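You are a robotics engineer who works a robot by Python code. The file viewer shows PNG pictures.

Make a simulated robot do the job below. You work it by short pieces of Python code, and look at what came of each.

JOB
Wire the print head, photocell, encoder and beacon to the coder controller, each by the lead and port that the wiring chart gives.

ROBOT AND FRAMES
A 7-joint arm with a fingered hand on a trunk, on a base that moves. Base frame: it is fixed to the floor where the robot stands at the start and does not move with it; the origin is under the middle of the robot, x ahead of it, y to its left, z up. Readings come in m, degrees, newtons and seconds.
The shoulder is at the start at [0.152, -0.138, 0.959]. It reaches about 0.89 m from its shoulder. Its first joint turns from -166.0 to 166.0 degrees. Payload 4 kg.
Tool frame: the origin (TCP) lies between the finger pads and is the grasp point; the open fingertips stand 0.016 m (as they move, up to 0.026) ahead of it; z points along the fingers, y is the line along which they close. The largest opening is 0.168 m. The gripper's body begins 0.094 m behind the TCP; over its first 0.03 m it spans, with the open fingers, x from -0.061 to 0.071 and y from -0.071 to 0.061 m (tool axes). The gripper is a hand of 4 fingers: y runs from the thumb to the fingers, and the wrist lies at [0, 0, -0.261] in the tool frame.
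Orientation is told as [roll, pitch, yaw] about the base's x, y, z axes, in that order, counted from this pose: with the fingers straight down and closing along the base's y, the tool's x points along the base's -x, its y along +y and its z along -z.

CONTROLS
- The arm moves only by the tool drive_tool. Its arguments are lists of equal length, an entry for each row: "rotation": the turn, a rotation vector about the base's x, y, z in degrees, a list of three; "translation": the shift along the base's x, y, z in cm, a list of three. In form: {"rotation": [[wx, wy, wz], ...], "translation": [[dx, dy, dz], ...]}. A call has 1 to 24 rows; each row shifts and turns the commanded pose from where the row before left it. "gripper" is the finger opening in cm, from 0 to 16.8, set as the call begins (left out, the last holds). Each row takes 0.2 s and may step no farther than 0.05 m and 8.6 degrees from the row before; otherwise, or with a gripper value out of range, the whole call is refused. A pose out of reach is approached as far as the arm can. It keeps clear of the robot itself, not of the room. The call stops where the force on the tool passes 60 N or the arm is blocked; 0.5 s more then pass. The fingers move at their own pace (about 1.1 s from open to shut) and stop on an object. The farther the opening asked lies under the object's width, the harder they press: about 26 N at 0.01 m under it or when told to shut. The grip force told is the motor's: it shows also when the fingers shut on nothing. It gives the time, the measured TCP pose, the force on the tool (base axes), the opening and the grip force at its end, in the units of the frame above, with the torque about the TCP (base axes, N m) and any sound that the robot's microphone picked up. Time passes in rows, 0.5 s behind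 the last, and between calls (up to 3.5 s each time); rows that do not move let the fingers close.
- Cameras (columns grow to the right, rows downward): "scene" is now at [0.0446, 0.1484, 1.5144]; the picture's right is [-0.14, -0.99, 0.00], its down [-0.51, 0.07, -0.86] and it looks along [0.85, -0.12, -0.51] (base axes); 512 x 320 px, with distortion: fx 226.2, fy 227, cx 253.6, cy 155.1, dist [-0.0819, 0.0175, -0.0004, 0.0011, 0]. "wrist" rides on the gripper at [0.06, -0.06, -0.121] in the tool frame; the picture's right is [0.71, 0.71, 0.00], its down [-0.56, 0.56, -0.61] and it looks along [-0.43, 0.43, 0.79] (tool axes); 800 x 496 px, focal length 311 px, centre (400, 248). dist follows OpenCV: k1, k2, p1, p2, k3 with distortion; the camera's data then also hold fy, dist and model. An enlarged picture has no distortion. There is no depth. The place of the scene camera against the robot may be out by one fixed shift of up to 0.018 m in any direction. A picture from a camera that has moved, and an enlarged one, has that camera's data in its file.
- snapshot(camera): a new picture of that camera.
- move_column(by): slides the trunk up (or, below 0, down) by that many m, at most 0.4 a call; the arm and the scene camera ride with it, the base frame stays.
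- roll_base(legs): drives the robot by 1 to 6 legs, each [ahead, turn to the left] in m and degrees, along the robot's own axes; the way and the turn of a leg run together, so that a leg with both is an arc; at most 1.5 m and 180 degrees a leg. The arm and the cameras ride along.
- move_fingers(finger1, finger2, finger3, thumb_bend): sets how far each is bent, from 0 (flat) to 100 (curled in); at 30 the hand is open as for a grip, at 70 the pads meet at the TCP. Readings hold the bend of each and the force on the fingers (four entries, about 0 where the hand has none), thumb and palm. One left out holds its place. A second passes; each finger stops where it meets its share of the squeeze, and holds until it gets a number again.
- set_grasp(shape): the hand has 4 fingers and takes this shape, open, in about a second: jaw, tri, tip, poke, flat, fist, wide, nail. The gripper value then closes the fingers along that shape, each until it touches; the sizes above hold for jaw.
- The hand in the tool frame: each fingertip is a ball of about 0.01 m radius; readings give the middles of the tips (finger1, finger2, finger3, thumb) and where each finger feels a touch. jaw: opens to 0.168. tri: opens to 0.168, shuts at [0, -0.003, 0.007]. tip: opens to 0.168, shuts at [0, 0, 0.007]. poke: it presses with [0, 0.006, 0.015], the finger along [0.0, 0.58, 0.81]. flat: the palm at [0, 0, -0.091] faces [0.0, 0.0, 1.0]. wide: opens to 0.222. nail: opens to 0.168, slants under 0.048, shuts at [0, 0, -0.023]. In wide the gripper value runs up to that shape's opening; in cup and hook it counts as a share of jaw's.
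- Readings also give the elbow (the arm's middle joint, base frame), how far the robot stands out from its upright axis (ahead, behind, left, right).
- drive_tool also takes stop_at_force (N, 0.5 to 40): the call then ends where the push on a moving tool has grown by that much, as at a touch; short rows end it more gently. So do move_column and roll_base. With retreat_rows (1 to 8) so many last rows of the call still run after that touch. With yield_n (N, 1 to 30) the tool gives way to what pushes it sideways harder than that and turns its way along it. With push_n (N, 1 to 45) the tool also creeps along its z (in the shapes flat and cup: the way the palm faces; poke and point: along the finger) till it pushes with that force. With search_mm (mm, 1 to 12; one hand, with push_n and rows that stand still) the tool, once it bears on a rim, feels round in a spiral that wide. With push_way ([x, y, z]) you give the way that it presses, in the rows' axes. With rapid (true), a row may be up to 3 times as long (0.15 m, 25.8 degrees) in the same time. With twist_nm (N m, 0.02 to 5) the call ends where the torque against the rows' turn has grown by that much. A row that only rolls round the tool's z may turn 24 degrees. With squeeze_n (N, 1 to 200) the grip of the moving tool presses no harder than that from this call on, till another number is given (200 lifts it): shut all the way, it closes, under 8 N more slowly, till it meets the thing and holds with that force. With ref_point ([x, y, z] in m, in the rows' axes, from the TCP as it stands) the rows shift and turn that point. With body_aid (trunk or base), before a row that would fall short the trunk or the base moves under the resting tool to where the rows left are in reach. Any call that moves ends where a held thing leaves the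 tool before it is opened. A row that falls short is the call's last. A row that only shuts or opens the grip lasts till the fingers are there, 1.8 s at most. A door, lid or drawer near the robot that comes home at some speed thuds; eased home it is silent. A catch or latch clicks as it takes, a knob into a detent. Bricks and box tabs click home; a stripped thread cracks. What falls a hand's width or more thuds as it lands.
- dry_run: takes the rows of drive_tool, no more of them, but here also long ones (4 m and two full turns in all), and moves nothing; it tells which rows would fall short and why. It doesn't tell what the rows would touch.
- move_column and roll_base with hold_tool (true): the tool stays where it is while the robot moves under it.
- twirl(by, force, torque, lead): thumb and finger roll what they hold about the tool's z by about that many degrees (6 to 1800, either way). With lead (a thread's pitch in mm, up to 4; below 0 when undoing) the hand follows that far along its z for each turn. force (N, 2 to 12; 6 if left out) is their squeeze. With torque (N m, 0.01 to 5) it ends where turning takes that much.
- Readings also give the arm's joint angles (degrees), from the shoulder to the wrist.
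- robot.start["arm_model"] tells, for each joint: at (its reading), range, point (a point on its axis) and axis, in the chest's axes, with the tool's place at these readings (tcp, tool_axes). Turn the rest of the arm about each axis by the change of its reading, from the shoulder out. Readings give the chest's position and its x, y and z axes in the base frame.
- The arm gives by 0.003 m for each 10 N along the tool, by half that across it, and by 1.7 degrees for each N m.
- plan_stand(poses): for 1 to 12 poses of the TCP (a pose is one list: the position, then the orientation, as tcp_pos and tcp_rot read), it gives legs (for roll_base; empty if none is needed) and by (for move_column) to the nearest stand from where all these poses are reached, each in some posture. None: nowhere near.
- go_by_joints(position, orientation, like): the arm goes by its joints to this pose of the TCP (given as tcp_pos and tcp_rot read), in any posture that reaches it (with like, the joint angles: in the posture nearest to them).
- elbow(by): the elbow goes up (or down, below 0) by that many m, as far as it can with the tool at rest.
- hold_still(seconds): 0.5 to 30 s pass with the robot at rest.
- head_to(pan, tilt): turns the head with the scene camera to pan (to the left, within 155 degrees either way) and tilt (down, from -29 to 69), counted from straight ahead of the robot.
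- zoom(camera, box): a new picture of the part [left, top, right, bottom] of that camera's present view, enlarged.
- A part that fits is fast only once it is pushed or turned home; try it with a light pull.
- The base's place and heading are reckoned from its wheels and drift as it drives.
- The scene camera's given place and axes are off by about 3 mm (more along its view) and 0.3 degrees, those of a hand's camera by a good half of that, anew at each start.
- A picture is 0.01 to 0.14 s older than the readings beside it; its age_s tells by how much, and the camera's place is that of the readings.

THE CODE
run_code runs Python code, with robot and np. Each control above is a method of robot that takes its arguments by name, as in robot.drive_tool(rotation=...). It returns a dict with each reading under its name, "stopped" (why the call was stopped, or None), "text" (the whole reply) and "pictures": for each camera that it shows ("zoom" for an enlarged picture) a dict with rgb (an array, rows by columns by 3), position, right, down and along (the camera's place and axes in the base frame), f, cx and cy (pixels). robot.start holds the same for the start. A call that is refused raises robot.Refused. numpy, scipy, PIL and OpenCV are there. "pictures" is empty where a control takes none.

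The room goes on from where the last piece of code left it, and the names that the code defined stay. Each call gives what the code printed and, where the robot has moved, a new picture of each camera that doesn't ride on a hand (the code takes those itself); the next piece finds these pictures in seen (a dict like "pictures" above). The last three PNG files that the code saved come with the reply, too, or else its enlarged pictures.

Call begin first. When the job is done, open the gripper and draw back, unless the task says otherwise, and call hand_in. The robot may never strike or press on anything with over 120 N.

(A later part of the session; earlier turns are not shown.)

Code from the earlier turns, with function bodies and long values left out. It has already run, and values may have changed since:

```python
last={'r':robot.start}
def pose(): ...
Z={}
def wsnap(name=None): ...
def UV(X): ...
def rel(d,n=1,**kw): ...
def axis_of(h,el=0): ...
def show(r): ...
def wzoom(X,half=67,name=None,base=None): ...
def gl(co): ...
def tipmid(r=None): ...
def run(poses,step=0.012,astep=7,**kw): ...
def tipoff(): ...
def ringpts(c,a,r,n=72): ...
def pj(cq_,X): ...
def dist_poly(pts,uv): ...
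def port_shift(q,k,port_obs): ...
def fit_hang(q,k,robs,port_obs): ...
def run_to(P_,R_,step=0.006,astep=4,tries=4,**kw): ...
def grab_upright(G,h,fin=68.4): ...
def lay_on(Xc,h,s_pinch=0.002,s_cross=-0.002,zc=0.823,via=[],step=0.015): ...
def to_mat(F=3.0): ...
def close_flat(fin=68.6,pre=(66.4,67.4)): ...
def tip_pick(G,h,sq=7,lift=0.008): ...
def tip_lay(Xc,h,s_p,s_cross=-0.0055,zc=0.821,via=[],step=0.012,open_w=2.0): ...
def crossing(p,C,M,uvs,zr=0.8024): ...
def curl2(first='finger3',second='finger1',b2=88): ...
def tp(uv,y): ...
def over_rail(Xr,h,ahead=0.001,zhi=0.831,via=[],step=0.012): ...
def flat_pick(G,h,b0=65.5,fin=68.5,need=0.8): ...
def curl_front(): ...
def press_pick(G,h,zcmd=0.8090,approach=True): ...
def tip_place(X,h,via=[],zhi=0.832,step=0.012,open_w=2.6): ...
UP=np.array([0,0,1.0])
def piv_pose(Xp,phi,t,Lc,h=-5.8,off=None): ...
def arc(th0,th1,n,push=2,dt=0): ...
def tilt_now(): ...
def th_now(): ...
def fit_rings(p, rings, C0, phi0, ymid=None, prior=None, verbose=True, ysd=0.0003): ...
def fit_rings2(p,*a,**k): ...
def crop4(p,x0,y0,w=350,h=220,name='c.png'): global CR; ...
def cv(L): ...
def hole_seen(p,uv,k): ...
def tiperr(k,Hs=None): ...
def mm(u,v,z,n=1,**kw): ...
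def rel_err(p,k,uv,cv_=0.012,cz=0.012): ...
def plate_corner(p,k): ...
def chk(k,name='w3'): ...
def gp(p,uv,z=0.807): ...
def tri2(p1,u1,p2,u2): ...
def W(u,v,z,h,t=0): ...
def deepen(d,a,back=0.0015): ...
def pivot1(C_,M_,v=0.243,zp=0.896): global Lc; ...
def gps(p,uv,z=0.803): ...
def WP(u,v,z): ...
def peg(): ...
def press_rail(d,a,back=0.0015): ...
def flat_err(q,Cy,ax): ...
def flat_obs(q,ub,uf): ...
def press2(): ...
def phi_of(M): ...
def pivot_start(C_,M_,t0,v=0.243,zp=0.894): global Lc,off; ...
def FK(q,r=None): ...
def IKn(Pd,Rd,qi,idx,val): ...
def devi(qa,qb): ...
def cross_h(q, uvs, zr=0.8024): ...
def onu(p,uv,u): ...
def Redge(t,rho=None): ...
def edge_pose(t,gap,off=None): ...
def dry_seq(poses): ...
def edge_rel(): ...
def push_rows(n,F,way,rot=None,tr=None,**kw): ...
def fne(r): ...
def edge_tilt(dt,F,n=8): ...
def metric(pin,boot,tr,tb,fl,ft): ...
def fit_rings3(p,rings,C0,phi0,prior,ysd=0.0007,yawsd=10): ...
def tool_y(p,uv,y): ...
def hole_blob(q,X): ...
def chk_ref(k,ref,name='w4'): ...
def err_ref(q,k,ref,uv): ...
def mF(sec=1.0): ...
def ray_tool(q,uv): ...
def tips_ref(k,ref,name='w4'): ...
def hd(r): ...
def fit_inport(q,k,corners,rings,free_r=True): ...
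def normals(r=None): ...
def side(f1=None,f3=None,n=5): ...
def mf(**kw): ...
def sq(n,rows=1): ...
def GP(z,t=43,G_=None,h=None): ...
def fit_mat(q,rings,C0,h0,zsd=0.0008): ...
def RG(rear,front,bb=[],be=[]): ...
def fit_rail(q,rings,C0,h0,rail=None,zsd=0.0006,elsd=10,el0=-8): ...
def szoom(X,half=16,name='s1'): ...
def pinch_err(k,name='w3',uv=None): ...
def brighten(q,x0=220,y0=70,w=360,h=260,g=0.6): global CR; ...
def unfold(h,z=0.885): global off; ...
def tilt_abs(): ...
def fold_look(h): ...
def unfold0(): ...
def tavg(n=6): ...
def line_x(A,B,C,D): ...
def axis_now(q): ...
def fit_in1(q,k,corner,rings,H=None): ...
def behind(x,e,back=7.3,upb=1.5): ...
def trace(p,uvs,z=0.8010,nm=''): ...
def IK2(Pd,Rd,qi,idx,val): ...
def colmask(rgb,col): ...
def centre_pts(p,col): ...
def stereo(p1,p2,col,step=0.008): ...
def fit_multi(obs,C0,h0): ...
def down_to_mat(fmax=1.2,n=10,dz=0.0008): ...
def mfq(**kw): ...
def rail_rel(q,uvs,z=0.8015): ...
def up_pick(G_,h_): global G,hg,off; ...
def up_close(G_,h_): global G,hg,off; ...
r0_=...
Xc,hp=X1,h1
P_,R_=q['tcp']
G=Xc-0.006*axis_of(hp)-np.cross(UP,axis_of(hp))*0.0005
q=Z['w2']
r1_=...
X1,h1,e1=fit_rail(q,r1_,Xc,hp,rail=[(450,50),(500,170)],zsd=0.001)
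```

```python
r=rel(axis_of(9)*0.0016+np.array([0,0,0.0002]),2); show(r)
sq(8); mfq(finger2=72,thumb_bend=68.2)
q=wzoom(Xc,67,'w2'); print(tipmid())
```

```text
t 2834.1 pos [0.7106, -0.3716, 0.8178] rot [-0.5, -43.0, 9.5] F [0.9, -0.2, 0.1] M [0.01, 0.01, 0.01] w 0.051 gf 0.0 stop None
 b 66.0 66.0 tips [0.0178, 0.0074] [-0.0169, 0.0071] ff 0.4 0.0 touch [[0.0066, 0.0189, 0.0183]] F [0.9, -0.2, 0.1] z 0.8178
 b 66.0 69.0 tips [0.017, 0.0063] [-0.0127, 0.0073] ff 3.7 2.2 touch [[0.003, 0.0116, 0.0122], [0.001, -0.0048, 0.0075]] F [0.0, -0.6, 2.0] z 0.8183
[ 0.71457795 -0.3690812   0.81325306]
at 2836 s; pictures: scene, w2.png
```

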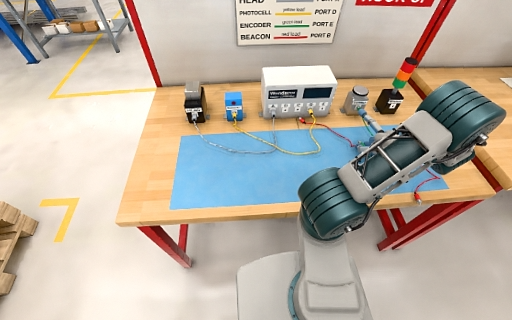

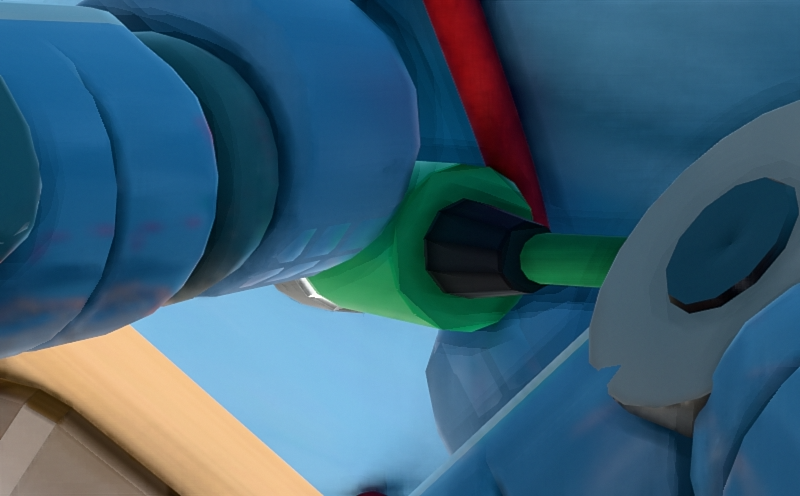

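```python
r=rel([0,0,0.003],3); show(r)
r=rel([0,0,0.003],2); show(r)
tavg(4)
q=wzoom(tipmid()-np.array([0,0,0.002]),67,'w2')
```

```text
t 2836.4 pos [0.7103, -0.3714, 0.8182] rot [-0.5, -43.1, 9.5] F [0.7, -0.3, 0.1] M [0.02, -0.01, 0.03] w 0.0514 gf 1.1 stop stopped in row 2: the held thing left the tool; the commanded pose is now the measured one
 b 67.0 68.0 tips [0.0161, 0.0067] [-0.0149, 0.0069] ff 1.3 1.1 touch [[0.0015, 0.0097, 0.0106], [0.0002, -0.0058, 0.0087]] F [0.7, -0.3, 0.1] z 0.8182
t 2837.3 pos [0.7119, -0.3708, 0.8207] rot [-0.5, -43.0, 9.6] F [-0.5, 0.5, -0.4] M [0.03, -0.01, 0.0] w 0.0505 gf 0.4 stop None
 b 67.0 67.0 tips [0.0164, 0.0072] [-0.0145, 0.0064] ff 0.4 0.3 touch [[0.0027, 0.0074, 0.008], [0.0005, -0.0067, 0.0077]] F [-0.5, 0.5, -0.4] z 0.8207
touch [[1.4, 9.2, 8.2], [0.7, -4.9, 8.3]] tips [[-0.8, 17.6, 9.0], [0.2, -12.8, 6.3]] off [-0.9 -1.9] [0.1, 1.8, 0.0, 0.1, 1.7, 0.0]
at 2839 s; pictures: scene, w2.png
```

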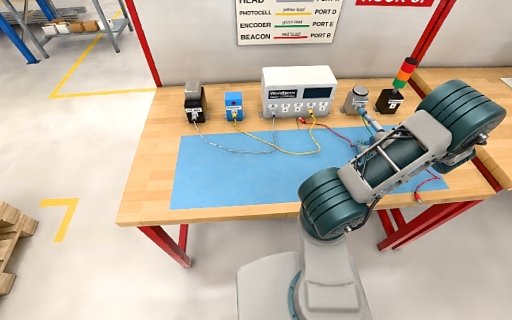

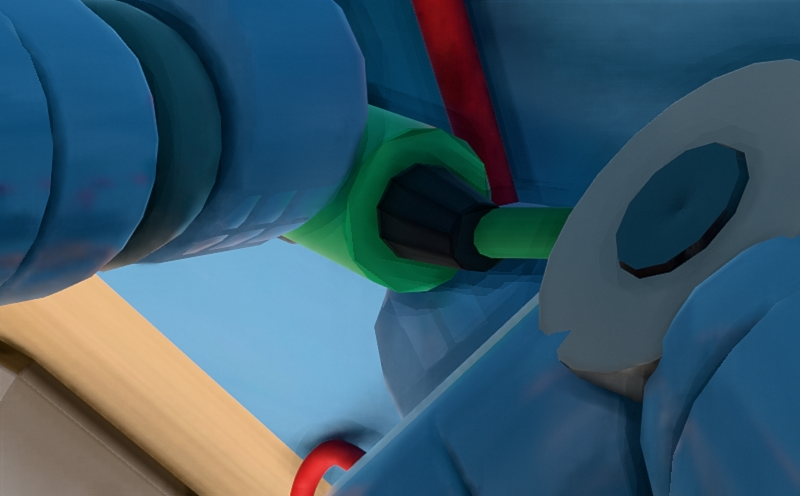

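```python
brighten(q,200,70,360,260)
```

```text
at 2839 s; pictures: c.png
```

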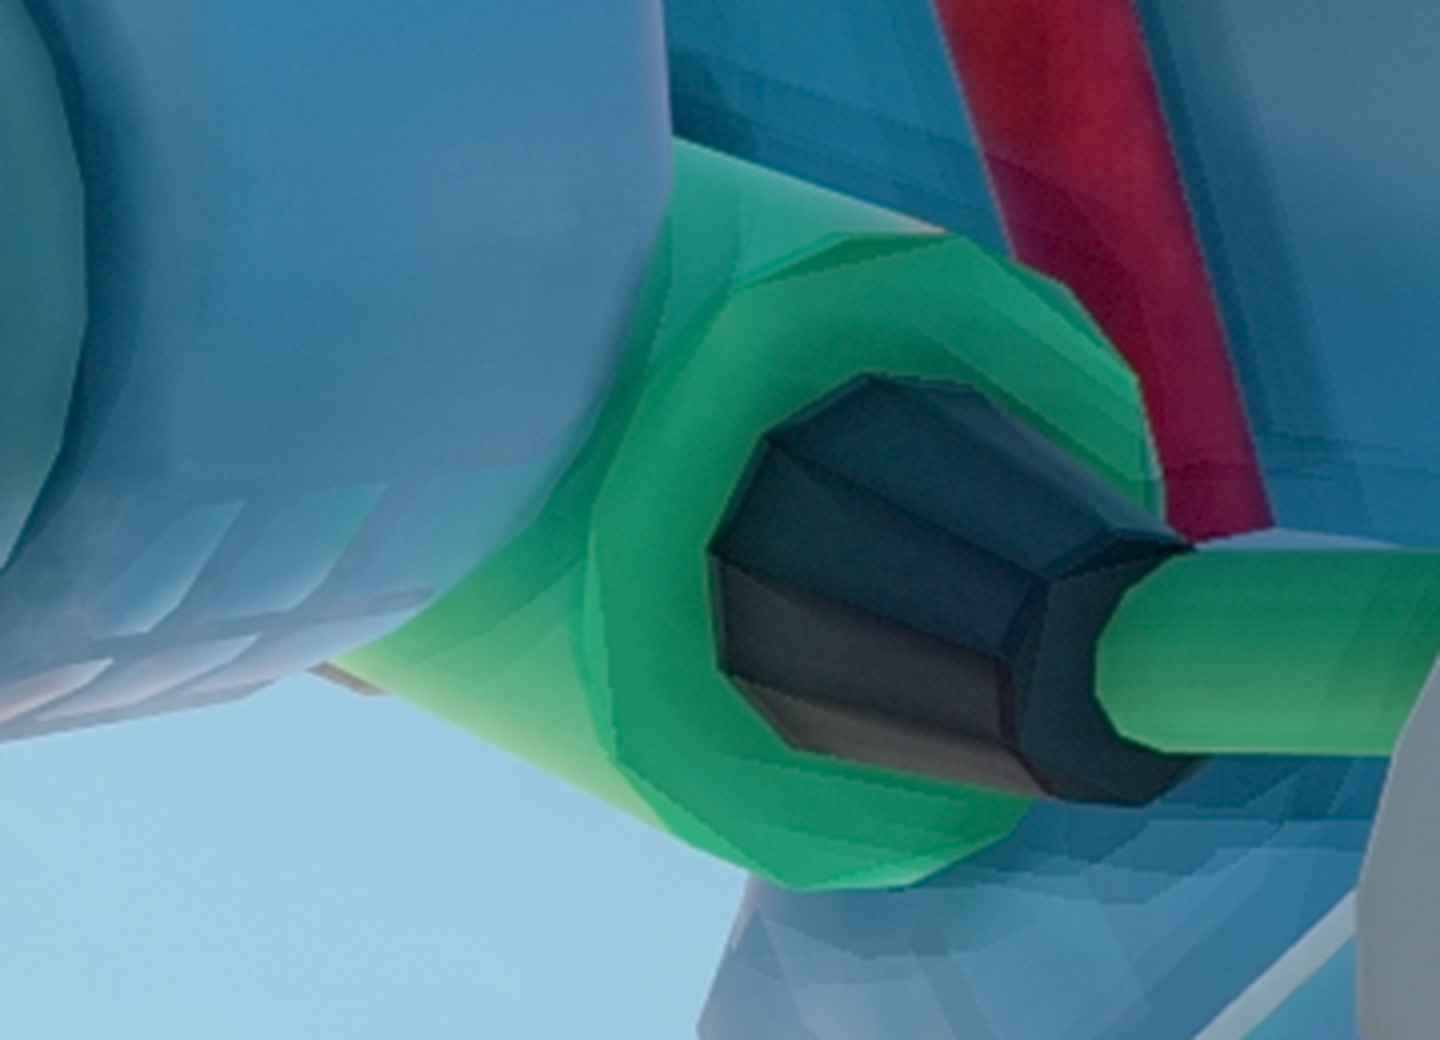

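```python
rings=RG(cv([(950,232),(1060,282),(1138,378),(1163,500),(845,235),(735,290),(640,390),(592,510),(590,640),(615,760),(685,842),(795,888),(905,886),(1005,840)]),cv([(330,662),(385,692)]),cv([(868,373),(762,435),(708,548),(718,668),(790,750),(975,390)]),cv([(1195,545),(1118,530),(1045,578),(1010,660),(1012,740),(1050,797),(1145,805)]))
CH,MH=fit_rings3(q,rings,[-0.004,0,0.011],55,-0.007,yawsd=20)
axis_now(q); print('nut z',(q['tcp'][0]+q['tcp'][1]@(CH+0.016*MH[:,0]))[2])
```

```text
rms 0.8 [-0.6  0.7 -0.3  1.2] C [-0.0003  0.0015  0.0129] pitch 56.4 yaw -6.6 pinch s -4.6 off 3.0 pin [-0.0152 -0.0016  0.0352]
axis yaw 8.1 pitch -13.1
nut z 0.8080739413445898
at 2839 s; pictures: none, as the robot has not moved
```

```python
r=rel([0,0,-0.0015],2); show(r); print(tipmid()); tavg(3)
r=rel([0,0,-0.0012],2); show(r); print(tipmid()); tavg(3)
q=wzoom(tipmid()-np.array([0,0,0.002]),67,'w2')
```

```text
t 2839.8 pos [0.7113, -0.3721, 0.819] rot [-0.5, -43.0, 9.5] F [-0.8, -0.3, 0.3] M [-0.02, -0.04, -0.02] w 0.05 gf 1.3 stop None
 b 66.0 68.0 tips [0.0176, 0.009] [-0.0128, 0.0059] ff 1.7 1.7 touch [[0.0008, 0.0085, 0.0078], [0.0015, -0.0045, 0.0079]] F [-0.8, -0.3, 0.3] z 0.819
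[ 0.71615613 -0.36892     0.8137409 ]
touch [[1.2, 9.4, 8.1], [1.1, -5.0, 7.9]] tips [[-0.8, 17.6, 9.0], [0.2, -12.8, 5.9]] off [-1.2 -1.8] [0.0, 1.7, 0.1, 0.0, 1.7, 0.0]
t 2841.2 pos [0.7124, -0.3712, 0.818] rot [-0.5, -43.0, 9.5] F [0.6, -0.4, 0.6] M [0.0, -0.03, 0.02] w 0.05 gf 2.0 stop None
 b 66.0 68.0 tips [0.0176, 0.009] [-0.0128, 0.0059] ff 2.1 1.8 touch [[0.0024, 0.0103, 0.0107], [0.0005, -0.0043, 0.0073]] F [0.6, -0.4, 0.6] z 0.818
[ 0.71725613 -0.36802     0.8127409 ]
touch [[2.2, 10.8, 11.1], [0.9, -4.6, 8.1]] tips [[-0.8, 17.6, 9.0], [0.2, -12.8, 5.9]] off [-3.7 -1.8] [0.0, 2.2, 0.0, 0.0, 1.7, 0.0]
at 2842 s; pictures: scene, w2.png
```

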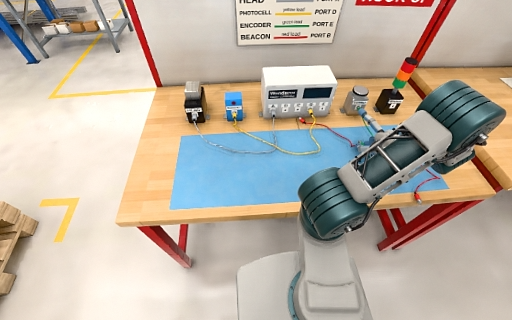

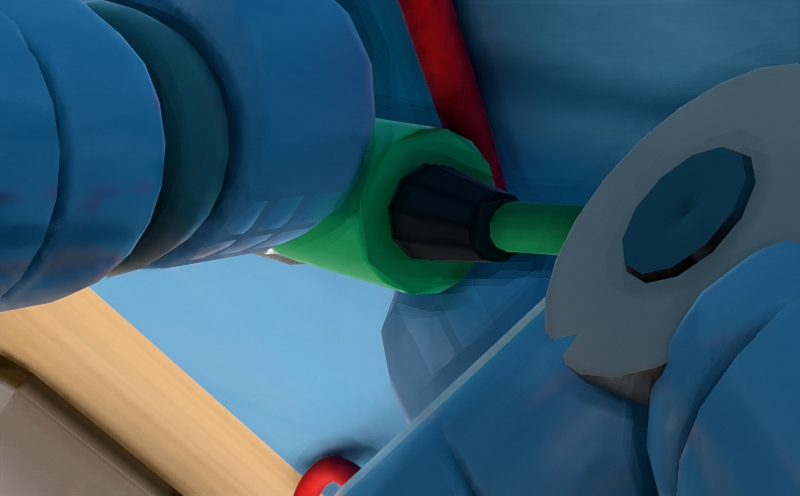

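```python
r=rel([0,0,0.002],2); show(r)
sq(7); mfq(finger2=72); tavg(3)
r=rel([0,0,0.003],2); show(r); tavg(3)
q=wzoom(tipmid()-np.array([0,0,0.004]),80,'w2')
```

```text
t 2842.9 pos [0.711, -0.3709, 0.8198] rot [-0.5, -43.0, 9.5] F [-0.5, -0.5, -0.4] M [0.0, -0.02, -0.02] w 0.05 gf 1.7 stop None
 b 66.0 68.0 tips [0.0176, 0.009] [-0.0128, 0.0059] ff 1.8 1.6 touch [[0.0005, 0.009, 0.0092], [0.0006, -0.005, 0.0067]] F [-0.5, -0.5, -0.4] z 0.8198
 b 67.0 68.0 tips [0.015, 0.0082] [-0.0137, 0.0069] ff 3.1 3.2 touch [[0.0006, 0.0082, 0.0088], [0.0011, -0.0055, 0.0079]] F [-0.4, -0.7, -0.1] z 0.8199
touch [[1.4, 7.8, 9.2], [1.0, -5.7, 8.3]] tips [[-0.2, 15.0, 8.2], [0.2, -13.7, 6.9]] off [-1.9 -1.4] [0.0, 3.1, 0.0, 0.0, 3.2, 0.0]
t 2846.0 pos [0.7113, -0.3706, 0.8239] rot [-0.5, -43.0, 9.5] F [-0.1, 0.0, 0.2] M [0.0, -0.03, 0.03] w 0.0505 gf 3.2 stop None
 b 67.0 68.0 tips [0.015, 0.0082] [-0.0137, 0.0069] ff 3.1 3.1 touch [[0.001, 0.0082, 0.0091], [0.0014, -0.0062, 0.0083]] F [-0.1, 0.0, 0.2] z 0.8239
touch [[1.3, 8.2, 8.9], [0.9, -6.4, 7.9]] tips [[-0.2, 15.0, 8.2], [0.2, -13.7, 6.9]] off [-1.7 -1.2] [0.0, 3.0, 0.0, 0.0, 3.0, 0.0]
at 2847 s; pictures: scene, w2.png
```

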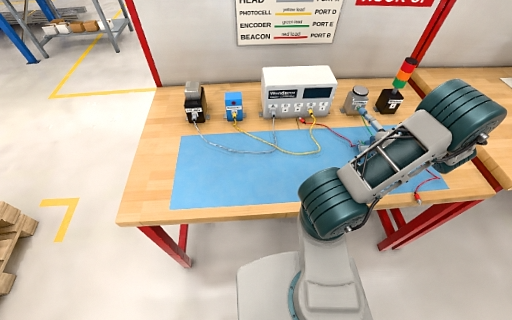

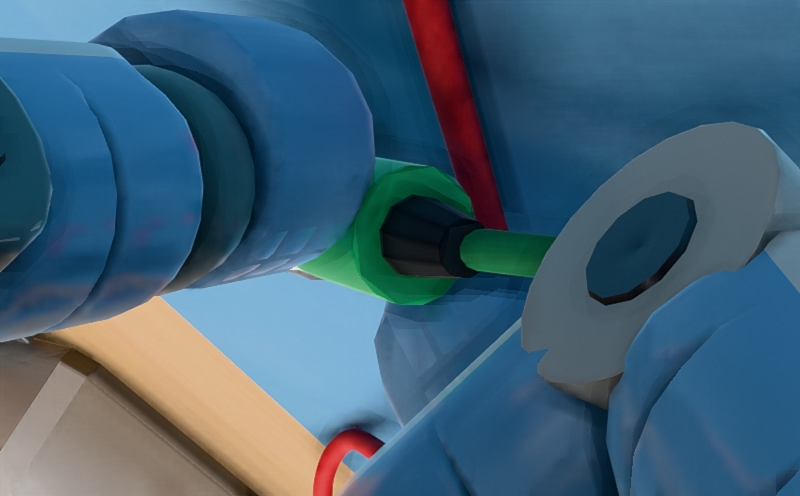

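```python
f_,l_,tm=rail_rel(q,[(430,10),(452,100),(487,215)])
x,n_,f_=cross_h(q,[(452,100),(487,215)],0.8015)
off=tipoff(); G=tipmid()+f_*(x+0.0003); hg=18
run([GP(0.8175,43)],step=0.002,astep=2); show(last['r']); print((tipmid()-G).round(4))
for i in range(5):
    r=rel([0,0,-0.0012],2); print(tipmid()[2].round(4)); tavg(3)
    if tipmid()[2]<0.8125: break
q=wzoom(tipmid()-np.array([0,0,0.002]),67,'w2')
```

```text
[[-13.6, -13.7], [-3.9, -2.8], [10.2, 14.5]] tips z 0.8184
rail -1.6 mm ahead of pinch, angle 51, tips z 0.8184
 b 67.0 68.0 tips [0.015, 0.0082] [-0.0137, 0.0069] ff 3.1 3.1 touch [[0.0003, 0.008, 0.0084], [0.0018, -0.0057, 0.008]] F [-0.2, -0.9, -0.3] z 0.8216
[-0.0002 -0.0007 -0.0022]
t 2848.9 pos [0.7099, -0.3727, 0.822] rot [0.1, -43.1, 17.9] F [-0.3, 0.5, -0.3] M [-0.03, -0.01, 0.0] w 0.0505 gf 3.6 stop None
0.8165
touch [[1.4, 7.4, 8.9], [0.9, -6.0, 7.8]] tips [[-0.2, 15.0, 8.2], [0.2, -13.7, 6.9]] off [-1.7 -1.1] [0.1, 3.1, 0.0, 0.0, 3.1, 0.0]
t 2850.5 pos [0.71, -0.3726, 0.8195] rot [0.1, -43.1, 17.9] F [0.2, 0.2, -0.3] M [0.01, 0.0, -0.02] w 0.0505 gf 2.4 stop None
0.814
touch [[0.8, 7.7, 9.1], [0.8, -6.0, 7.9]] tips [[-0.2, 15.0, 8.2], [0.2, -13.7, 6.9]] off [-1.3 -1. ] [0.1, 3.0, 0.0, 0.0, 3.2, 0.0]
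t 2851.8 pos [0.7115, -0.3728, 0.8189] rot [0.1, -43.1, 17.9] F [-0.6, 0.0, 1.0] M [0.01, -0.03, 0.01] w 0.0504 gf 3.1 stop None
0.8134
touch [[1.1, 8.0, 9.2], [1.3, -5.9, 8.0]] tips [[-0.2, 15.0, 8.2], [0.2, -13.7, 6.9]] off [-1.6 -1.5] [0.1, 3.4, 0.0, 0.0, 3.3, 0.0]
t 2853.5 pos [0.7093, -0.3709, 0.8177] rot [0.0, -43.1, 17.9] F [-0.6, -0.2, 2.7] M [0.05, -0.03, 0.02] w 0.0504 gf 4.0 stop None
0.8122
touch [[2.3, 9.0, 10.1], [1.1, -5.6, 8.0]] tips [[-0.2, 15.0, 8.2], [0.2, -13.7, 6.9]] off [-3.1 -1.3] [0.0, 4.6, 0.1, 0.0, 3.8, 0.0]
at 2855 s; pictures: scene, w2.png
```

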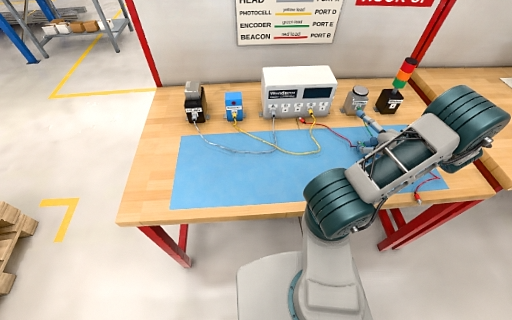

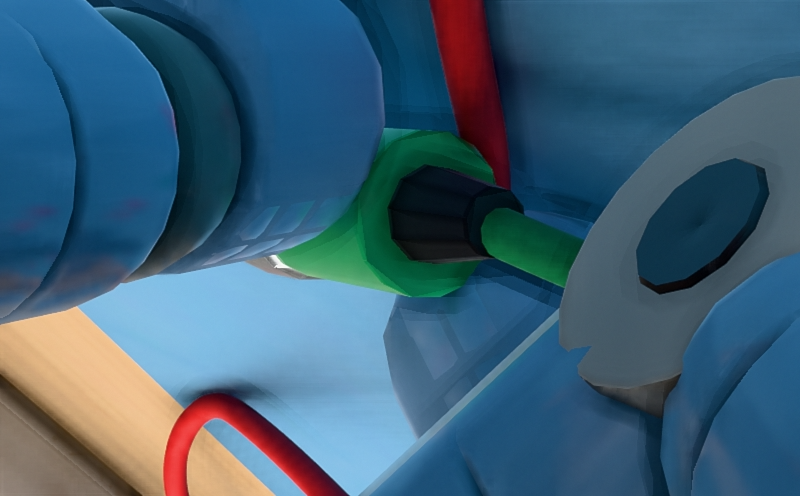

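```python
r=rel([0,0,0.008],3); tavg(3)
r=rel(-axis_of(18)*0.003,2); last['r']=robot.hold_still(seconds=0.5)
q=wzoom(tipmid()-np.array([0,0,0.006]),90,'w2'); w=wsnap('w')
```

```text
t 2855.5 pos [0.7097, -0.3717, 0.8243] rot [0.1, -43.1, 17.7] F [-0.7, -0.3, 0.1] M [0.0, 0.02, 0.0] w 0.0504 gf 3.0 stop None
touch [[1.5, 7.6, 9.4], [1.2, -5.5, 7.9]] tips [[-0.2, 15.0, 8.2], [0.2, -13.7, 6.9]] off [-2.1 -1.4] [0.0, 3.2, 0.1, 0.0, 3.0, 0.0]
t 2857.1 pos [0.7074, -0.3734, 0.8263] rot [0.1, -43.1, 17.8] F [0.0, 0.1, -0.4] M [-0.01, 0.01, -0.01] w 0.0504 gf 3.3 stop None
at 2858 s; pictures: scene, w2.png, w.png
```

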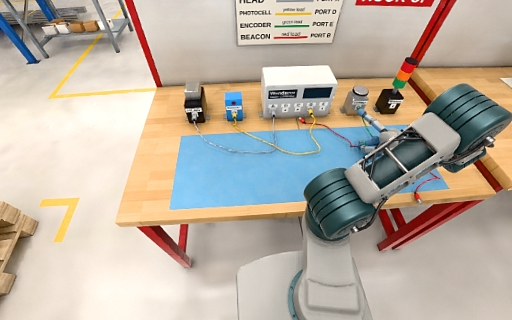

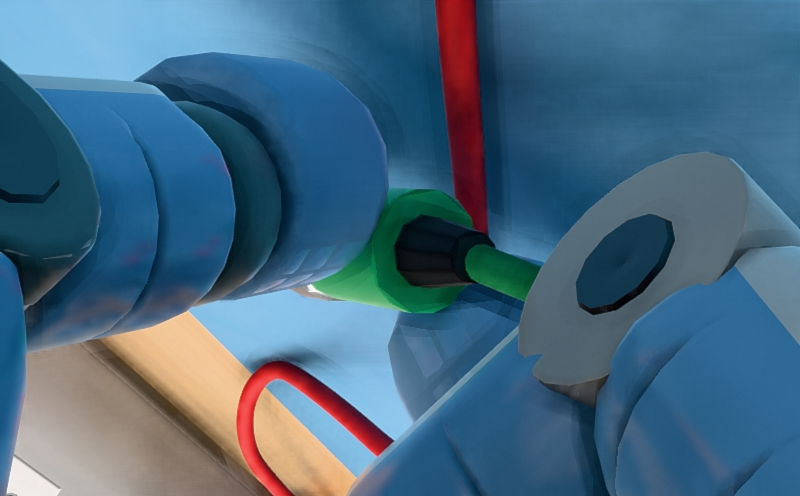

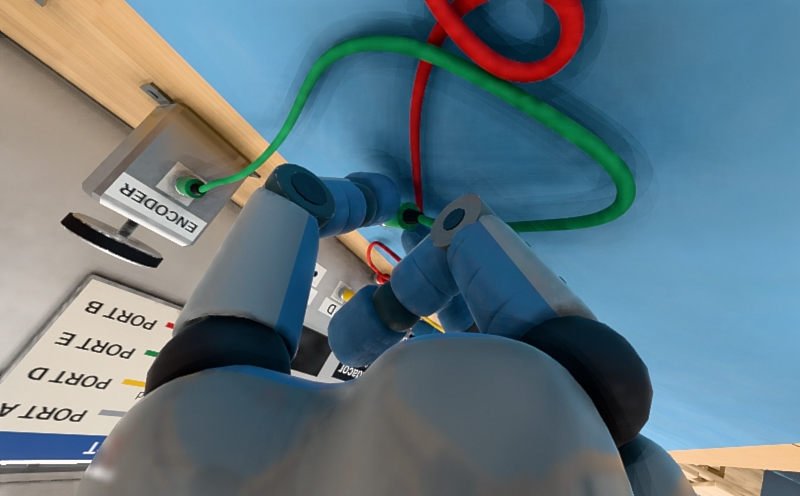

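```python
Xk=gp(Z['w'],(447,12),0.806); print(UV(Xk))
off=tipoff(); u0=UV(tipmid()); uk=UV(Xk)
run([W(u0[0],u0[1],0.84,15,43),W(uk[0]+0.005,uk[1]+0.012,0.842,-5,43)],step=0.008,astep=3); show(last['r'])
last['r']=robot.hold_still(seconds=0.5)
q=wzoom(Xk,120,'w2'); w=wsnap('w')
```

```text
[-0.23341028 -0.30957304  0.806     ]
 b 67.0 68.0 tips [0.015, 0.0082] [-0.0137, 0.0069] ff 3.2 3.2 touch [[0.0007, 0.0073, 0.0082], [0.0015, -0.0064, 0.0085]] F [1.0, -0.1, 0.4] z 0.847
at 2861 s; pictures: scene, w2.png, w.png
```

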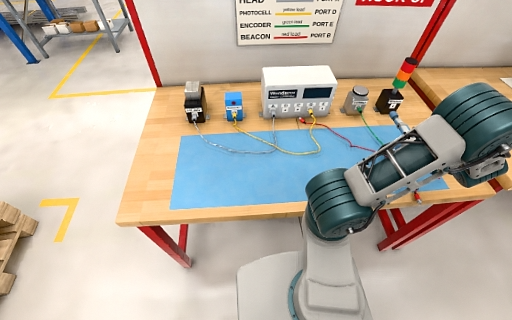

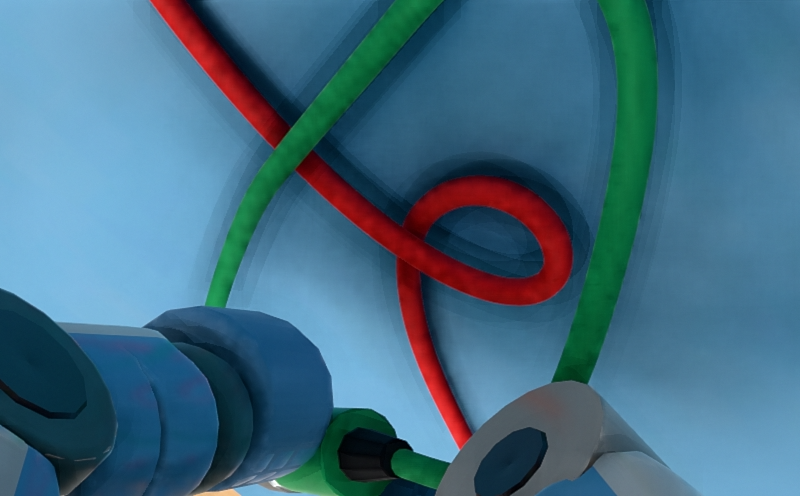

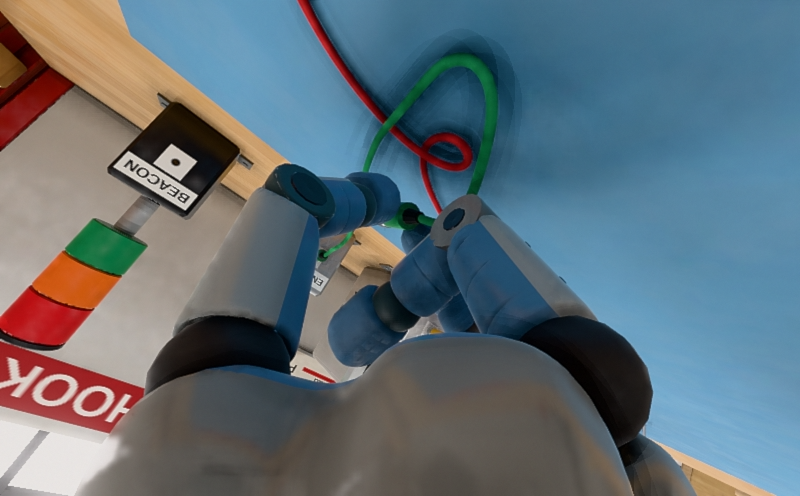

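```python
Xk=gp(q,(412,248),0.806); print(UV(Xk),Xk)
pts={'top':[((165,5),0.802),((230,85),0.802),((290,152),0.802),((350,205),0.8035),((412,248),0.806),((460,277),0.806),((510,293),0.805),((548,278),0.804),((555,240),0.803)],
'low':[((530,205),0.802),((480,190),0.8015),((435,205),0.8015),((412,248),0.8015),((410,300),0.8015),((425,365),0.8015),((460,435),0.8015)],
'green':[((420,5),0.806),((350,85),0.806),((290,152),0.806),((245,225),0.805),((218,300),0.804)]}
PP={k:np.array([np.r_[(gp(q,uv,z)-Xk)[:2],z] for uv,z in v]) for k,v in pts.items()}
for k,v in PP.items(): print(k,(v[:,:2]*1e3).round(0).tolist())
def dens(A): return np.concatenate([np.linspace(a,b,8) for a,b in zip(A[:-1],A[1:])])
allp=np.concatenate([dens(v) for v in PP.values()])
for hh in range(-60,40,10):
    l=np.cross(UP,axis_of(hh)); out=[]
    for y in (0.015,-0.0137):
        d=np.linalg.norm(allp[:,:2]-l[:2]*y,axis=1); zz=np.where(d<0.0124,allp[:,2]+0.001+np.sqrt(np.maximum(0.0124**2-d**2,0)),0.8115); out.append(max(zz.max(),0.8115))
    print(hh,np.round(out,4))
```

```text
[-0.23380326 -0.30623301  0.806     ] [ 0.6515424  -0.44145496  0.806     ]
top [[4.0, -48.0], [7.0, -35.0], [9.0, -22.0], [7.0, -10.0], [0.0, 0.0], [-3.0, 8.0], [-7.0, 15.0], [-15.0, 15.0], [-21.0, 11.0]]
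low [[-21.0, 5.0], [-15.0, -1.0], [-5.0, -2.0], [7.0, 2.0], [19.0, 10.0], [32.0, 24.0], [44.0, 44.0]]
green [[-36.0, -25.0], [-17.0, -24.0], [3.0, -23.0], [31.0, -18.0], [64.0, -10.0]]
-60 [0.8149 0.8135]
-50 [0.8144 0.8125]
-40 [0.8133 0.8115]
-30 [0.8115 0.8116]
-20 [0.8141 0.8137]
-10 [0.8158 0.8148]
0 [0.8172 0.8153]
10 [0.8181 0.8158]
20 [0.8186 0.8165]
30 [0.8186 0.8168]
at 2861 s; pictures: none, as the robot has not moved
```

```python
G=Xk.copy(); hg=-35; off=tipoff()
run([GP(0.838,46),GP(0.826,47)],step=0.005,astep=3); show(last['r']); last['r']=robot.hold_still(seconds=0.5); print((tipmid()-G).round(4))
q=wzoom(Xk,90,'w2')
```

```text
b 67.0 68.0 tips [0.015, 0.0082] [-0.0137, 0.0069] ff 3.2 3.1 touch [[0.0009, 0.0081, 0.0084], [0.0006, -0.0054, 0.0081]] F [0.6, -0.4, 0.4] z 0.8305
[ 0.0027 -0.0012  0.0194]
at 2865 s; pictures: scene, w2.png
```

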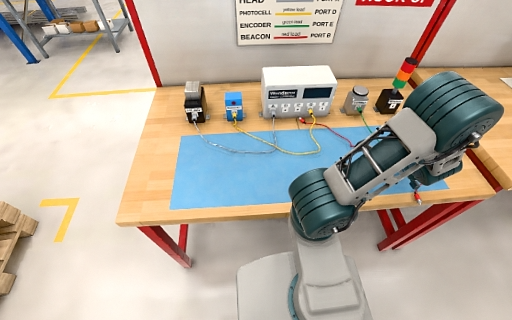

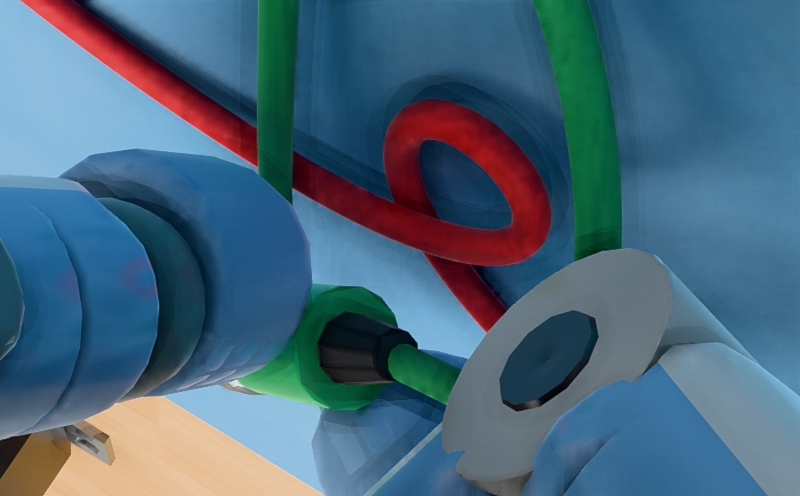

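```python
f_,l_,tm=rail_rel(q,[(425,232),(330,192),(500,245)],0.806)
Xk2=gp(q,(425,232),0.806); d=Xk2-tm; d[2]=0; r=rel(d-l_*0.0005,2)
r=rel([0,0,0.8195-tipmid()[2]],3); show(r)
for i in range(6):
    r=rel([0,0,-0.001],2); print(tipmid()[2].round(4)); tavg(3)
    if tipmid()[2]<0.8152: break
q=wzoom(tipmid()-np.array([0,0,0.002]),67,'w2')
```

```text
[[-7.2, 0.2], [2.3, -8.4], [-17.4, 3.7]] tips z 0.8245
t 2865.8 pos [0.6426, -0.4345, 0.8328] rot [0.0, -46.9, -35.0] F [0.0, -0.2, -0.4] M [-0.01, -0.02, -0.01] w 0.0504 gf 3.2 stop None
t 2866.8 pos [0.6422, -0.4359, 0.8249] rot [-0.1, -46.8, -35.0] F [-0.4, -0.4, -0.2] M [-0.01, -0.02, 0.01] w 0.0504 gf 2.9 stop None
 b 67.0 68.0 tips [0.015, 0.0082] [-0.0137, 0.0069] ff 3.1 3.2 touch [[0.0011, 0.0081, 0.0087], [0.0016, -0.0054, 0.0084]] F [-0.4, -0.4, -0.2] z 0.8249
t 2867.6 pos [0.643, -0.436, 0.8222] rot [-0.2, -47.0, -34.9] F [-0.1, 1.2, 1.5] M [-0.01, 0.02, -0.01] w 0.0504 gf 3.1 stop None
0.817
touch [[1.0, 7.7, 9.0], [1.0, -5.7, 7.9]] tips [[-0.2, 15.0, 8.2], [0.2, -13.7, 6.9]] off [-1.5 -1.2] [0.0, 3.4, 0.1, 0.0, 3.4, 0.1]
t 2869.1 pos [0.6429, -0.4358, 0.8217] rot [-0.1, -46.8, -34.9] F [-0.8, 0.0, 1.4] M [-0.03, 0.02, 0.04] w 0.0504 gf 4.1 stop None
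0.8165
touch [[1.2, 8.0, 9.2], [1.3, -6.1, 8.1]] tips [[-0.2, 15.0, 8.2], [0.2, -13.7, 6.9]] off [-1.7 -1.6] [0.1, 3.5, 0.0, 0.1, 3.4, 0.0]
t 2870.5 pos [0.6427, -0.4346, 0.8211] rot [0.0, -46.8, -34.9] F [0.0, 1.1, 2.0] M [0.0, 0.0, 0.03] w 0.0504 gf 3.1 stop None
0.8159
touch [[1.1, 8.2, 9.2], [1.0, -6.1, 8.2]] tips [[-0.2, 15.0, 8.2], [0.2, -13.7, 6.9]] off [-1.6 -1.4] [0.1, 3.8, 0.0, 0.1, 3.7, 0.1]
t 2872.2 pos [0.6444, -0.434, 0.8175] rot [0.0, -46.8, -35.0] F [0.4, 0.9, 1.0] M [-0.03, -0.07, -0.01] w 0.0506 gf 3.3 stop None
0.8123
touch [[1.1, 8.2, 8.9], [1.3, -5.6, 7.7]] tips [[-0.2, 15.0, 8.2], [0.2, -13.7, 6.9]] off [-1.5 -1.4] [0.1, 3.5, 0.0, 0.1, 2.8, 0.0]
at 2874 s; pictures: scene, w2.png
```

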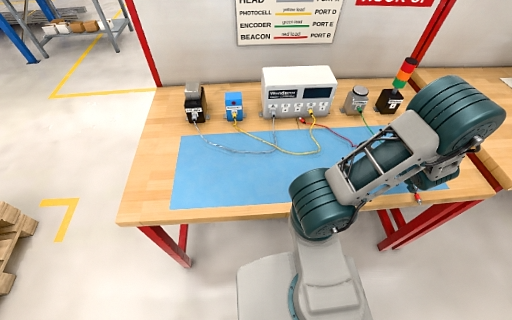

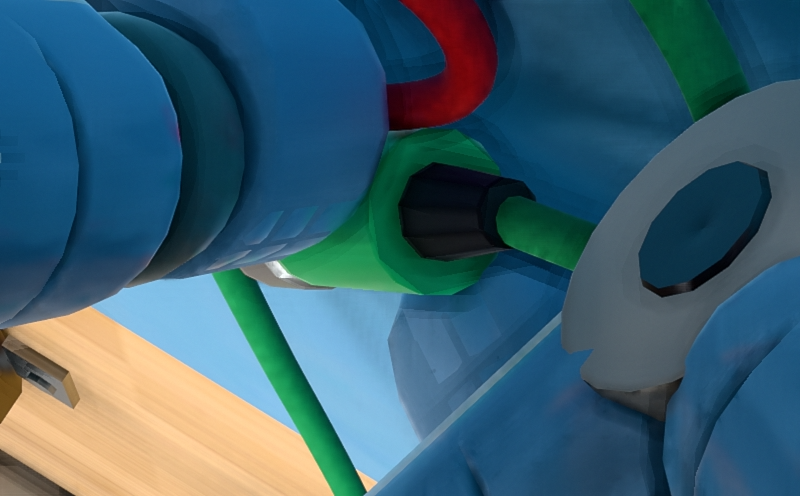

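```python
off=tipoff(); u0=UV(tipmid())
run([W(u0[0],u0[1],0.845,-35,46),W(-0.20,-0.25,0.85,0,45),W(-0.17,-0.205,0.845,18,45),W(-0.185,-0.232,0.835,20,46),W(-0.182,-0.228,0.826,20,47)],step=0.008,astep=3); show(last['r'])
last['r']=robot.hold_still(seconds=0.5); print(last['r']['joint angles'])
q=wzoom(tipmid()-np.array([0,0,0.012]),100,'w2'); w=wsnap('w')
```

```text
b 67.0 68.0 tips [0.015, 0.0082] [-0.0137, 0.0069] ff 2.9 3.0 touch [[0.0, 0.0086, 0.0097], [0.0009, -0.0063, 0.0076]] F [-0.3, -0.3, 0.0] z 0.833
[15.0, 62.2, 42.9, 104.4, -55.8, 29.7, -161.2]
at 2881 s; pictures: scene, w2.png, w.png
```

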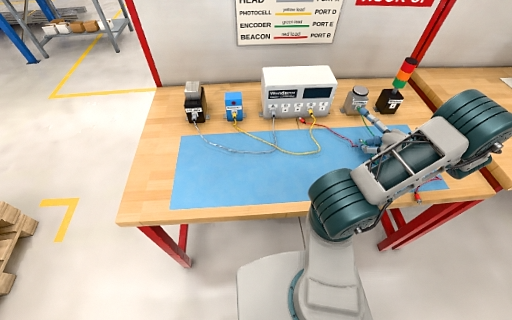

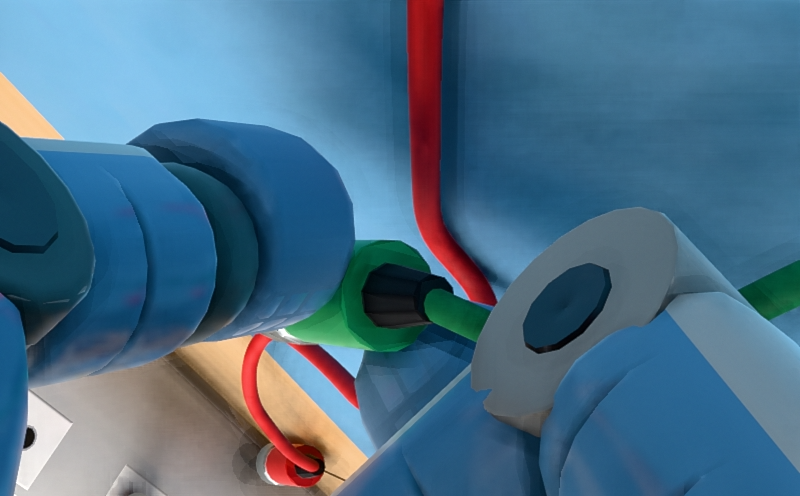

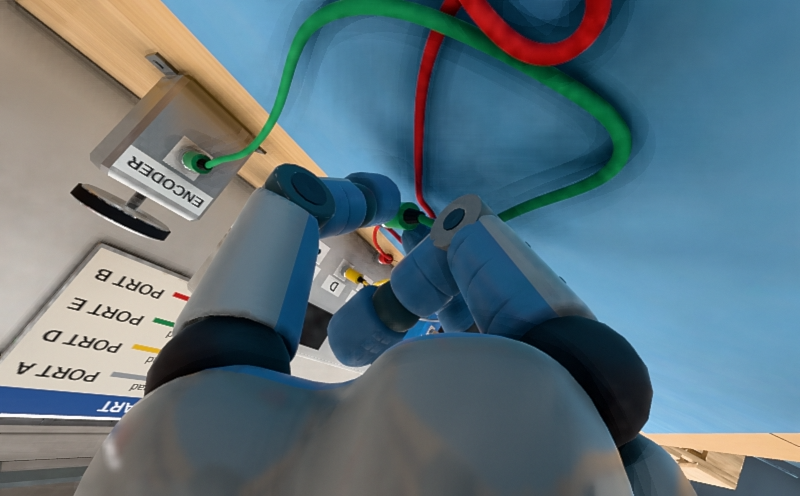

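```python
f_,l_,tm=rail_rel(q,[(425,5),(425,80),(427,160),(428,215),(445,252),(482,297)])
q2=wzoom(tipmid()-np.array([0,0,0.002]),67,'w1'); brighten(q2,200,90,360,260)
```

```text
[[-19.3, -21.0], [-7.2, -11.5], [8.5, 1.2], [21.9, 12.0], [27.9, 20.8], [31.4, 32.7]] tips z 0.8280
at 2881 s; pictures: w1.png, c.png
```

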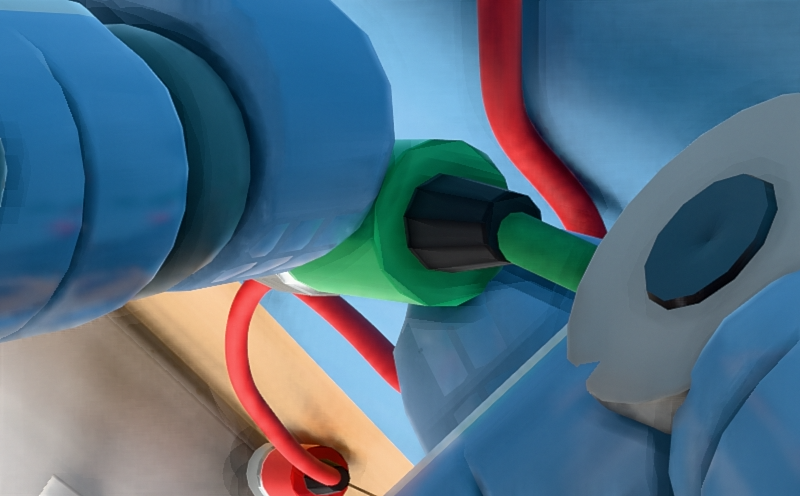

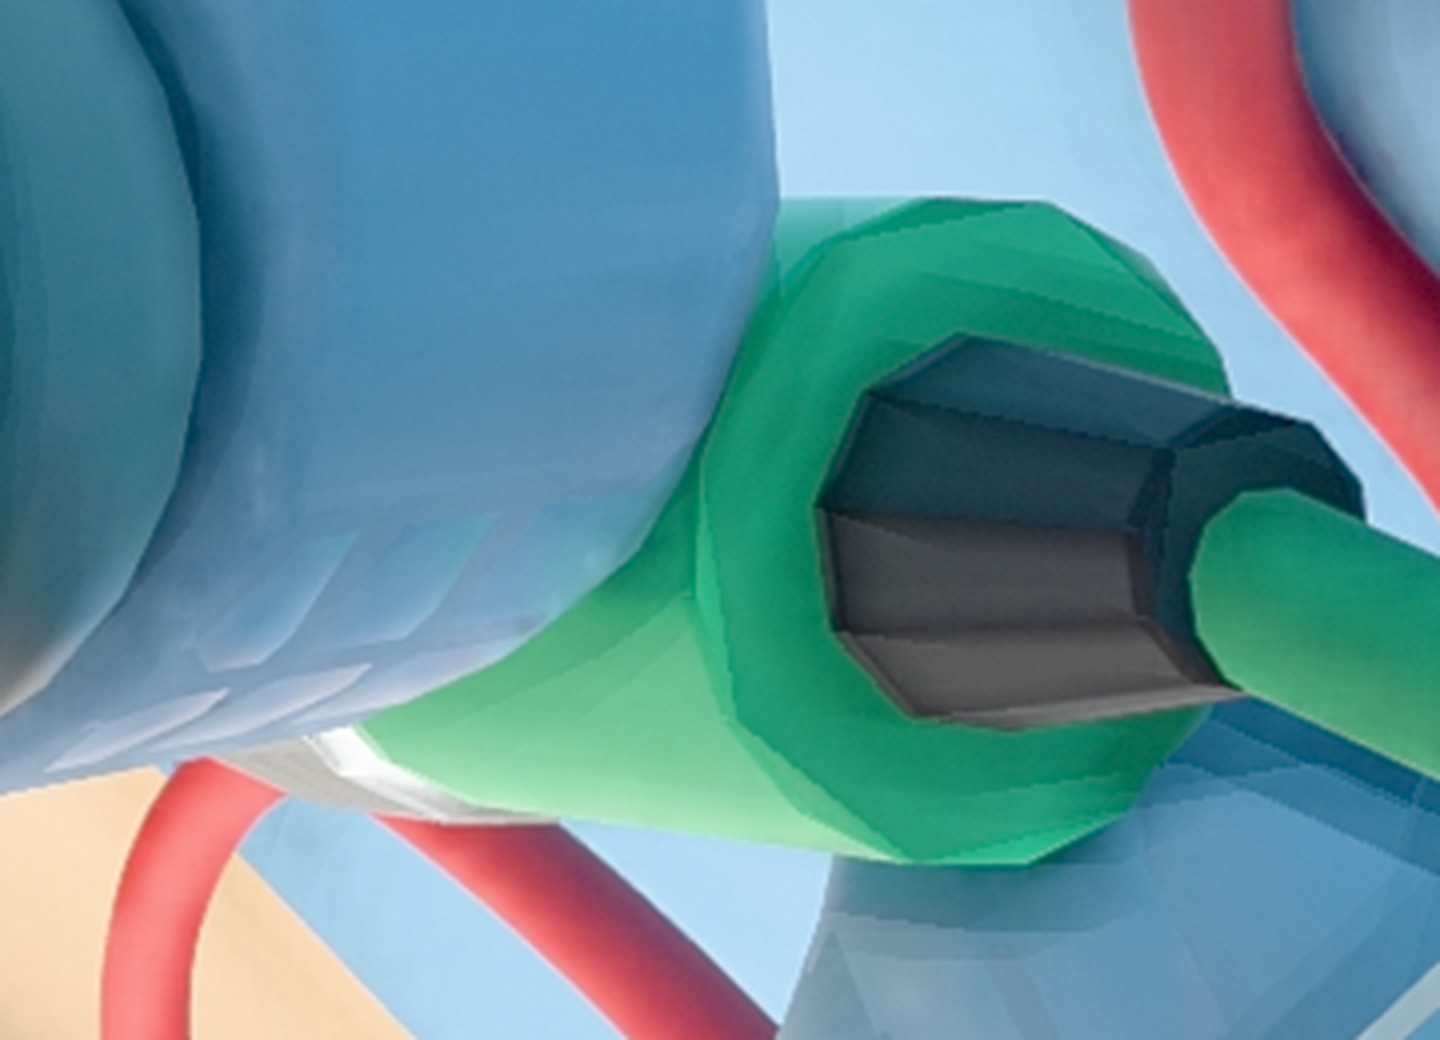

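```python
rings=RG(cv([(930,198),(1045,203),(1145,262),(1220,355),(825,245),(745,350),(700,470),(697,600),(728,715),(800,810),(905,863),(1025,865),(1125,810),(1200,715)]),cv([(360,728),(400,768),(470,803)]),cv([(962,333),(868,390),(817,508),(835,630),(910,715),(1015,730)]),cv([(1310,422),(1360,490),(1235,405),(1165,452),(1138,530),(1150,620),(1195,680)]))
CH,MH=fit_rings3(q2,rings,[-0.004,0,0.011],48,-0.005,yawsd=20); axis_now(q2); tavg(5)
```

```text
rms 0.8 [ 1.1  0.8 -0.2  0. ] C [-0.001   0.0012  0.0134] pitch 47.9 yaw -3.1 pinch s -5.0 off 3.2 pin [-0.019  -0.0003  0.0334]
axis yaw 22.6 pitch -0.6
touch [[1.0, 8.1, 9.3], [1.1, -6.1, 7.7]] tips [[-0.2, 15.0, 8.2], [0.2, -13.7, 6.9]] off [-1.6 -1.2] [0.0, 3.0, 0.0, 0.1, 2.9, 0.0]
at 2883 s; pictures: scene
```

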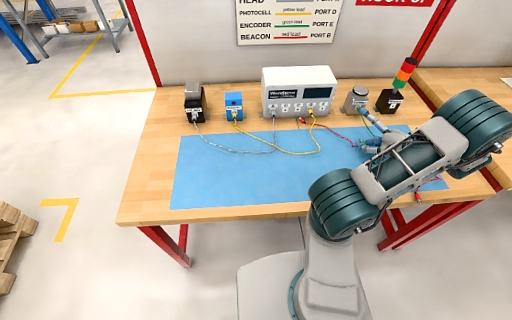

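```python
off=tipoff(); G=tipmid()+f_*0.003-axis_of(59)*0.004; hg=21
run([GP(0.8185,49)],step=0.002,astep=2); print((tipmid()-G).round(4),last['r']['joint angles'])
r=rel([0,0,-0.006],6,stop_at_force=0.8); show(r); print(tipmid()[2],r['finger forces'])
q=wzoom(tipmid()-np.array([0,0,0.004]),80,'w2')
```

```text
[ 0.001  -0.0005 -0.0113] [16.5, 61.3, 46.4, 102.7, -57.4, 29.2, -162.5]
t 2886.0 pos [0.7041, -0.3749, 0.8183] rot [0.5, -49.1, 20.5] F [-0.4, -0.2, 1.0] M [-0.01, -0.02, 0.0] w 0.0506 gf 3.0 stop stopped in row 6: the force on the tool changed by as much as was asked; the commanded pose now lies on the row's line, as far along as the tool got
 b 67.0 68.0 tips [0.015, 0.0082] [-0.0137, 0.0069] ff 3.3 3.2 touch [[0.0009, 0.0079, 0.01], [0.0008, -0.0062, 0.008]] F [-0.4, -0.2, 1.0] z 0.8183
0.8133606089342095 [0.0, 3.3, 0.1, 0.0, 3.2, 0.0]
at 2886 s; pictures: scene, w2.png
```

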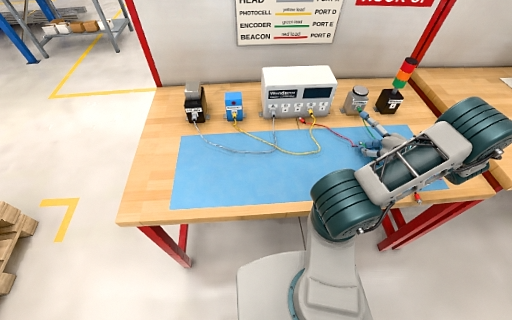

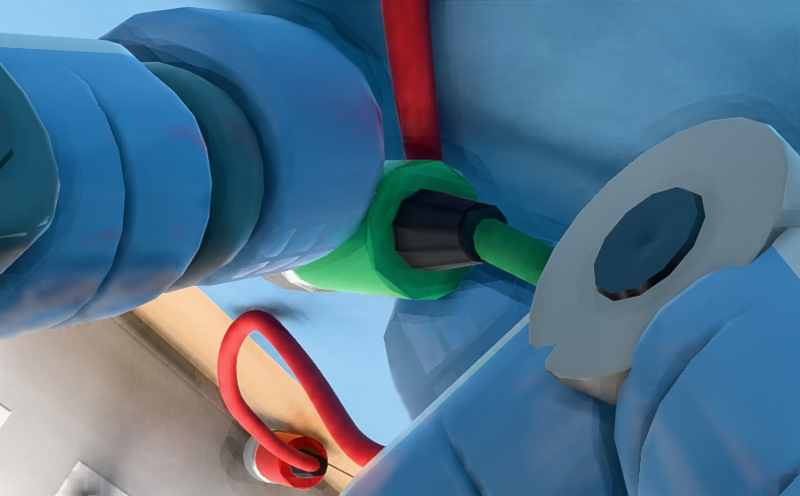

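```python
rail_rel(q,[(405,10),(413,80),(421,150)])
sq(200); mfq(finger2=66.9,thumb_bend=67.7)
r=rel([0,0,-0.0012],2); show(r); print(tipmid()[2],r['finger forces'])
q=wzoom(tipmid()-np.array([0,0,0.002]),67,'w2')
```

```text
[[-23.1, -20.3], [-12.7, -12.1], [-0.1, -2.1]] tips z 0.8123
 b 66.0 67.0 tips [0.018, 0.0065] [-0.0164, 0.0068] ff 0.1 0.1 touch [] F [0.2, -0.5, 0.0] z 0.818
t 2888.3 pos [0.7041, -0.3748, 0.8183] rot [0.5, -49.1, 20.5] F [0.2, -0.7, 0.0] M [0.0, -0.02, 0.03] w 0.0514 gf 0.8 stop None
 b 66.0 67.0 tips [0.018, 0.0065] [-0.0164, 0.0068] ff 0.1 0.1 touch [] F [0.2, -0.7, 0.0] z 0.8183
0.8139885029453848 [0.1, 0.1, 0.0, 0.0, 0.1, 0.0]
at 2888 s; pictures: scene, w2.png
```

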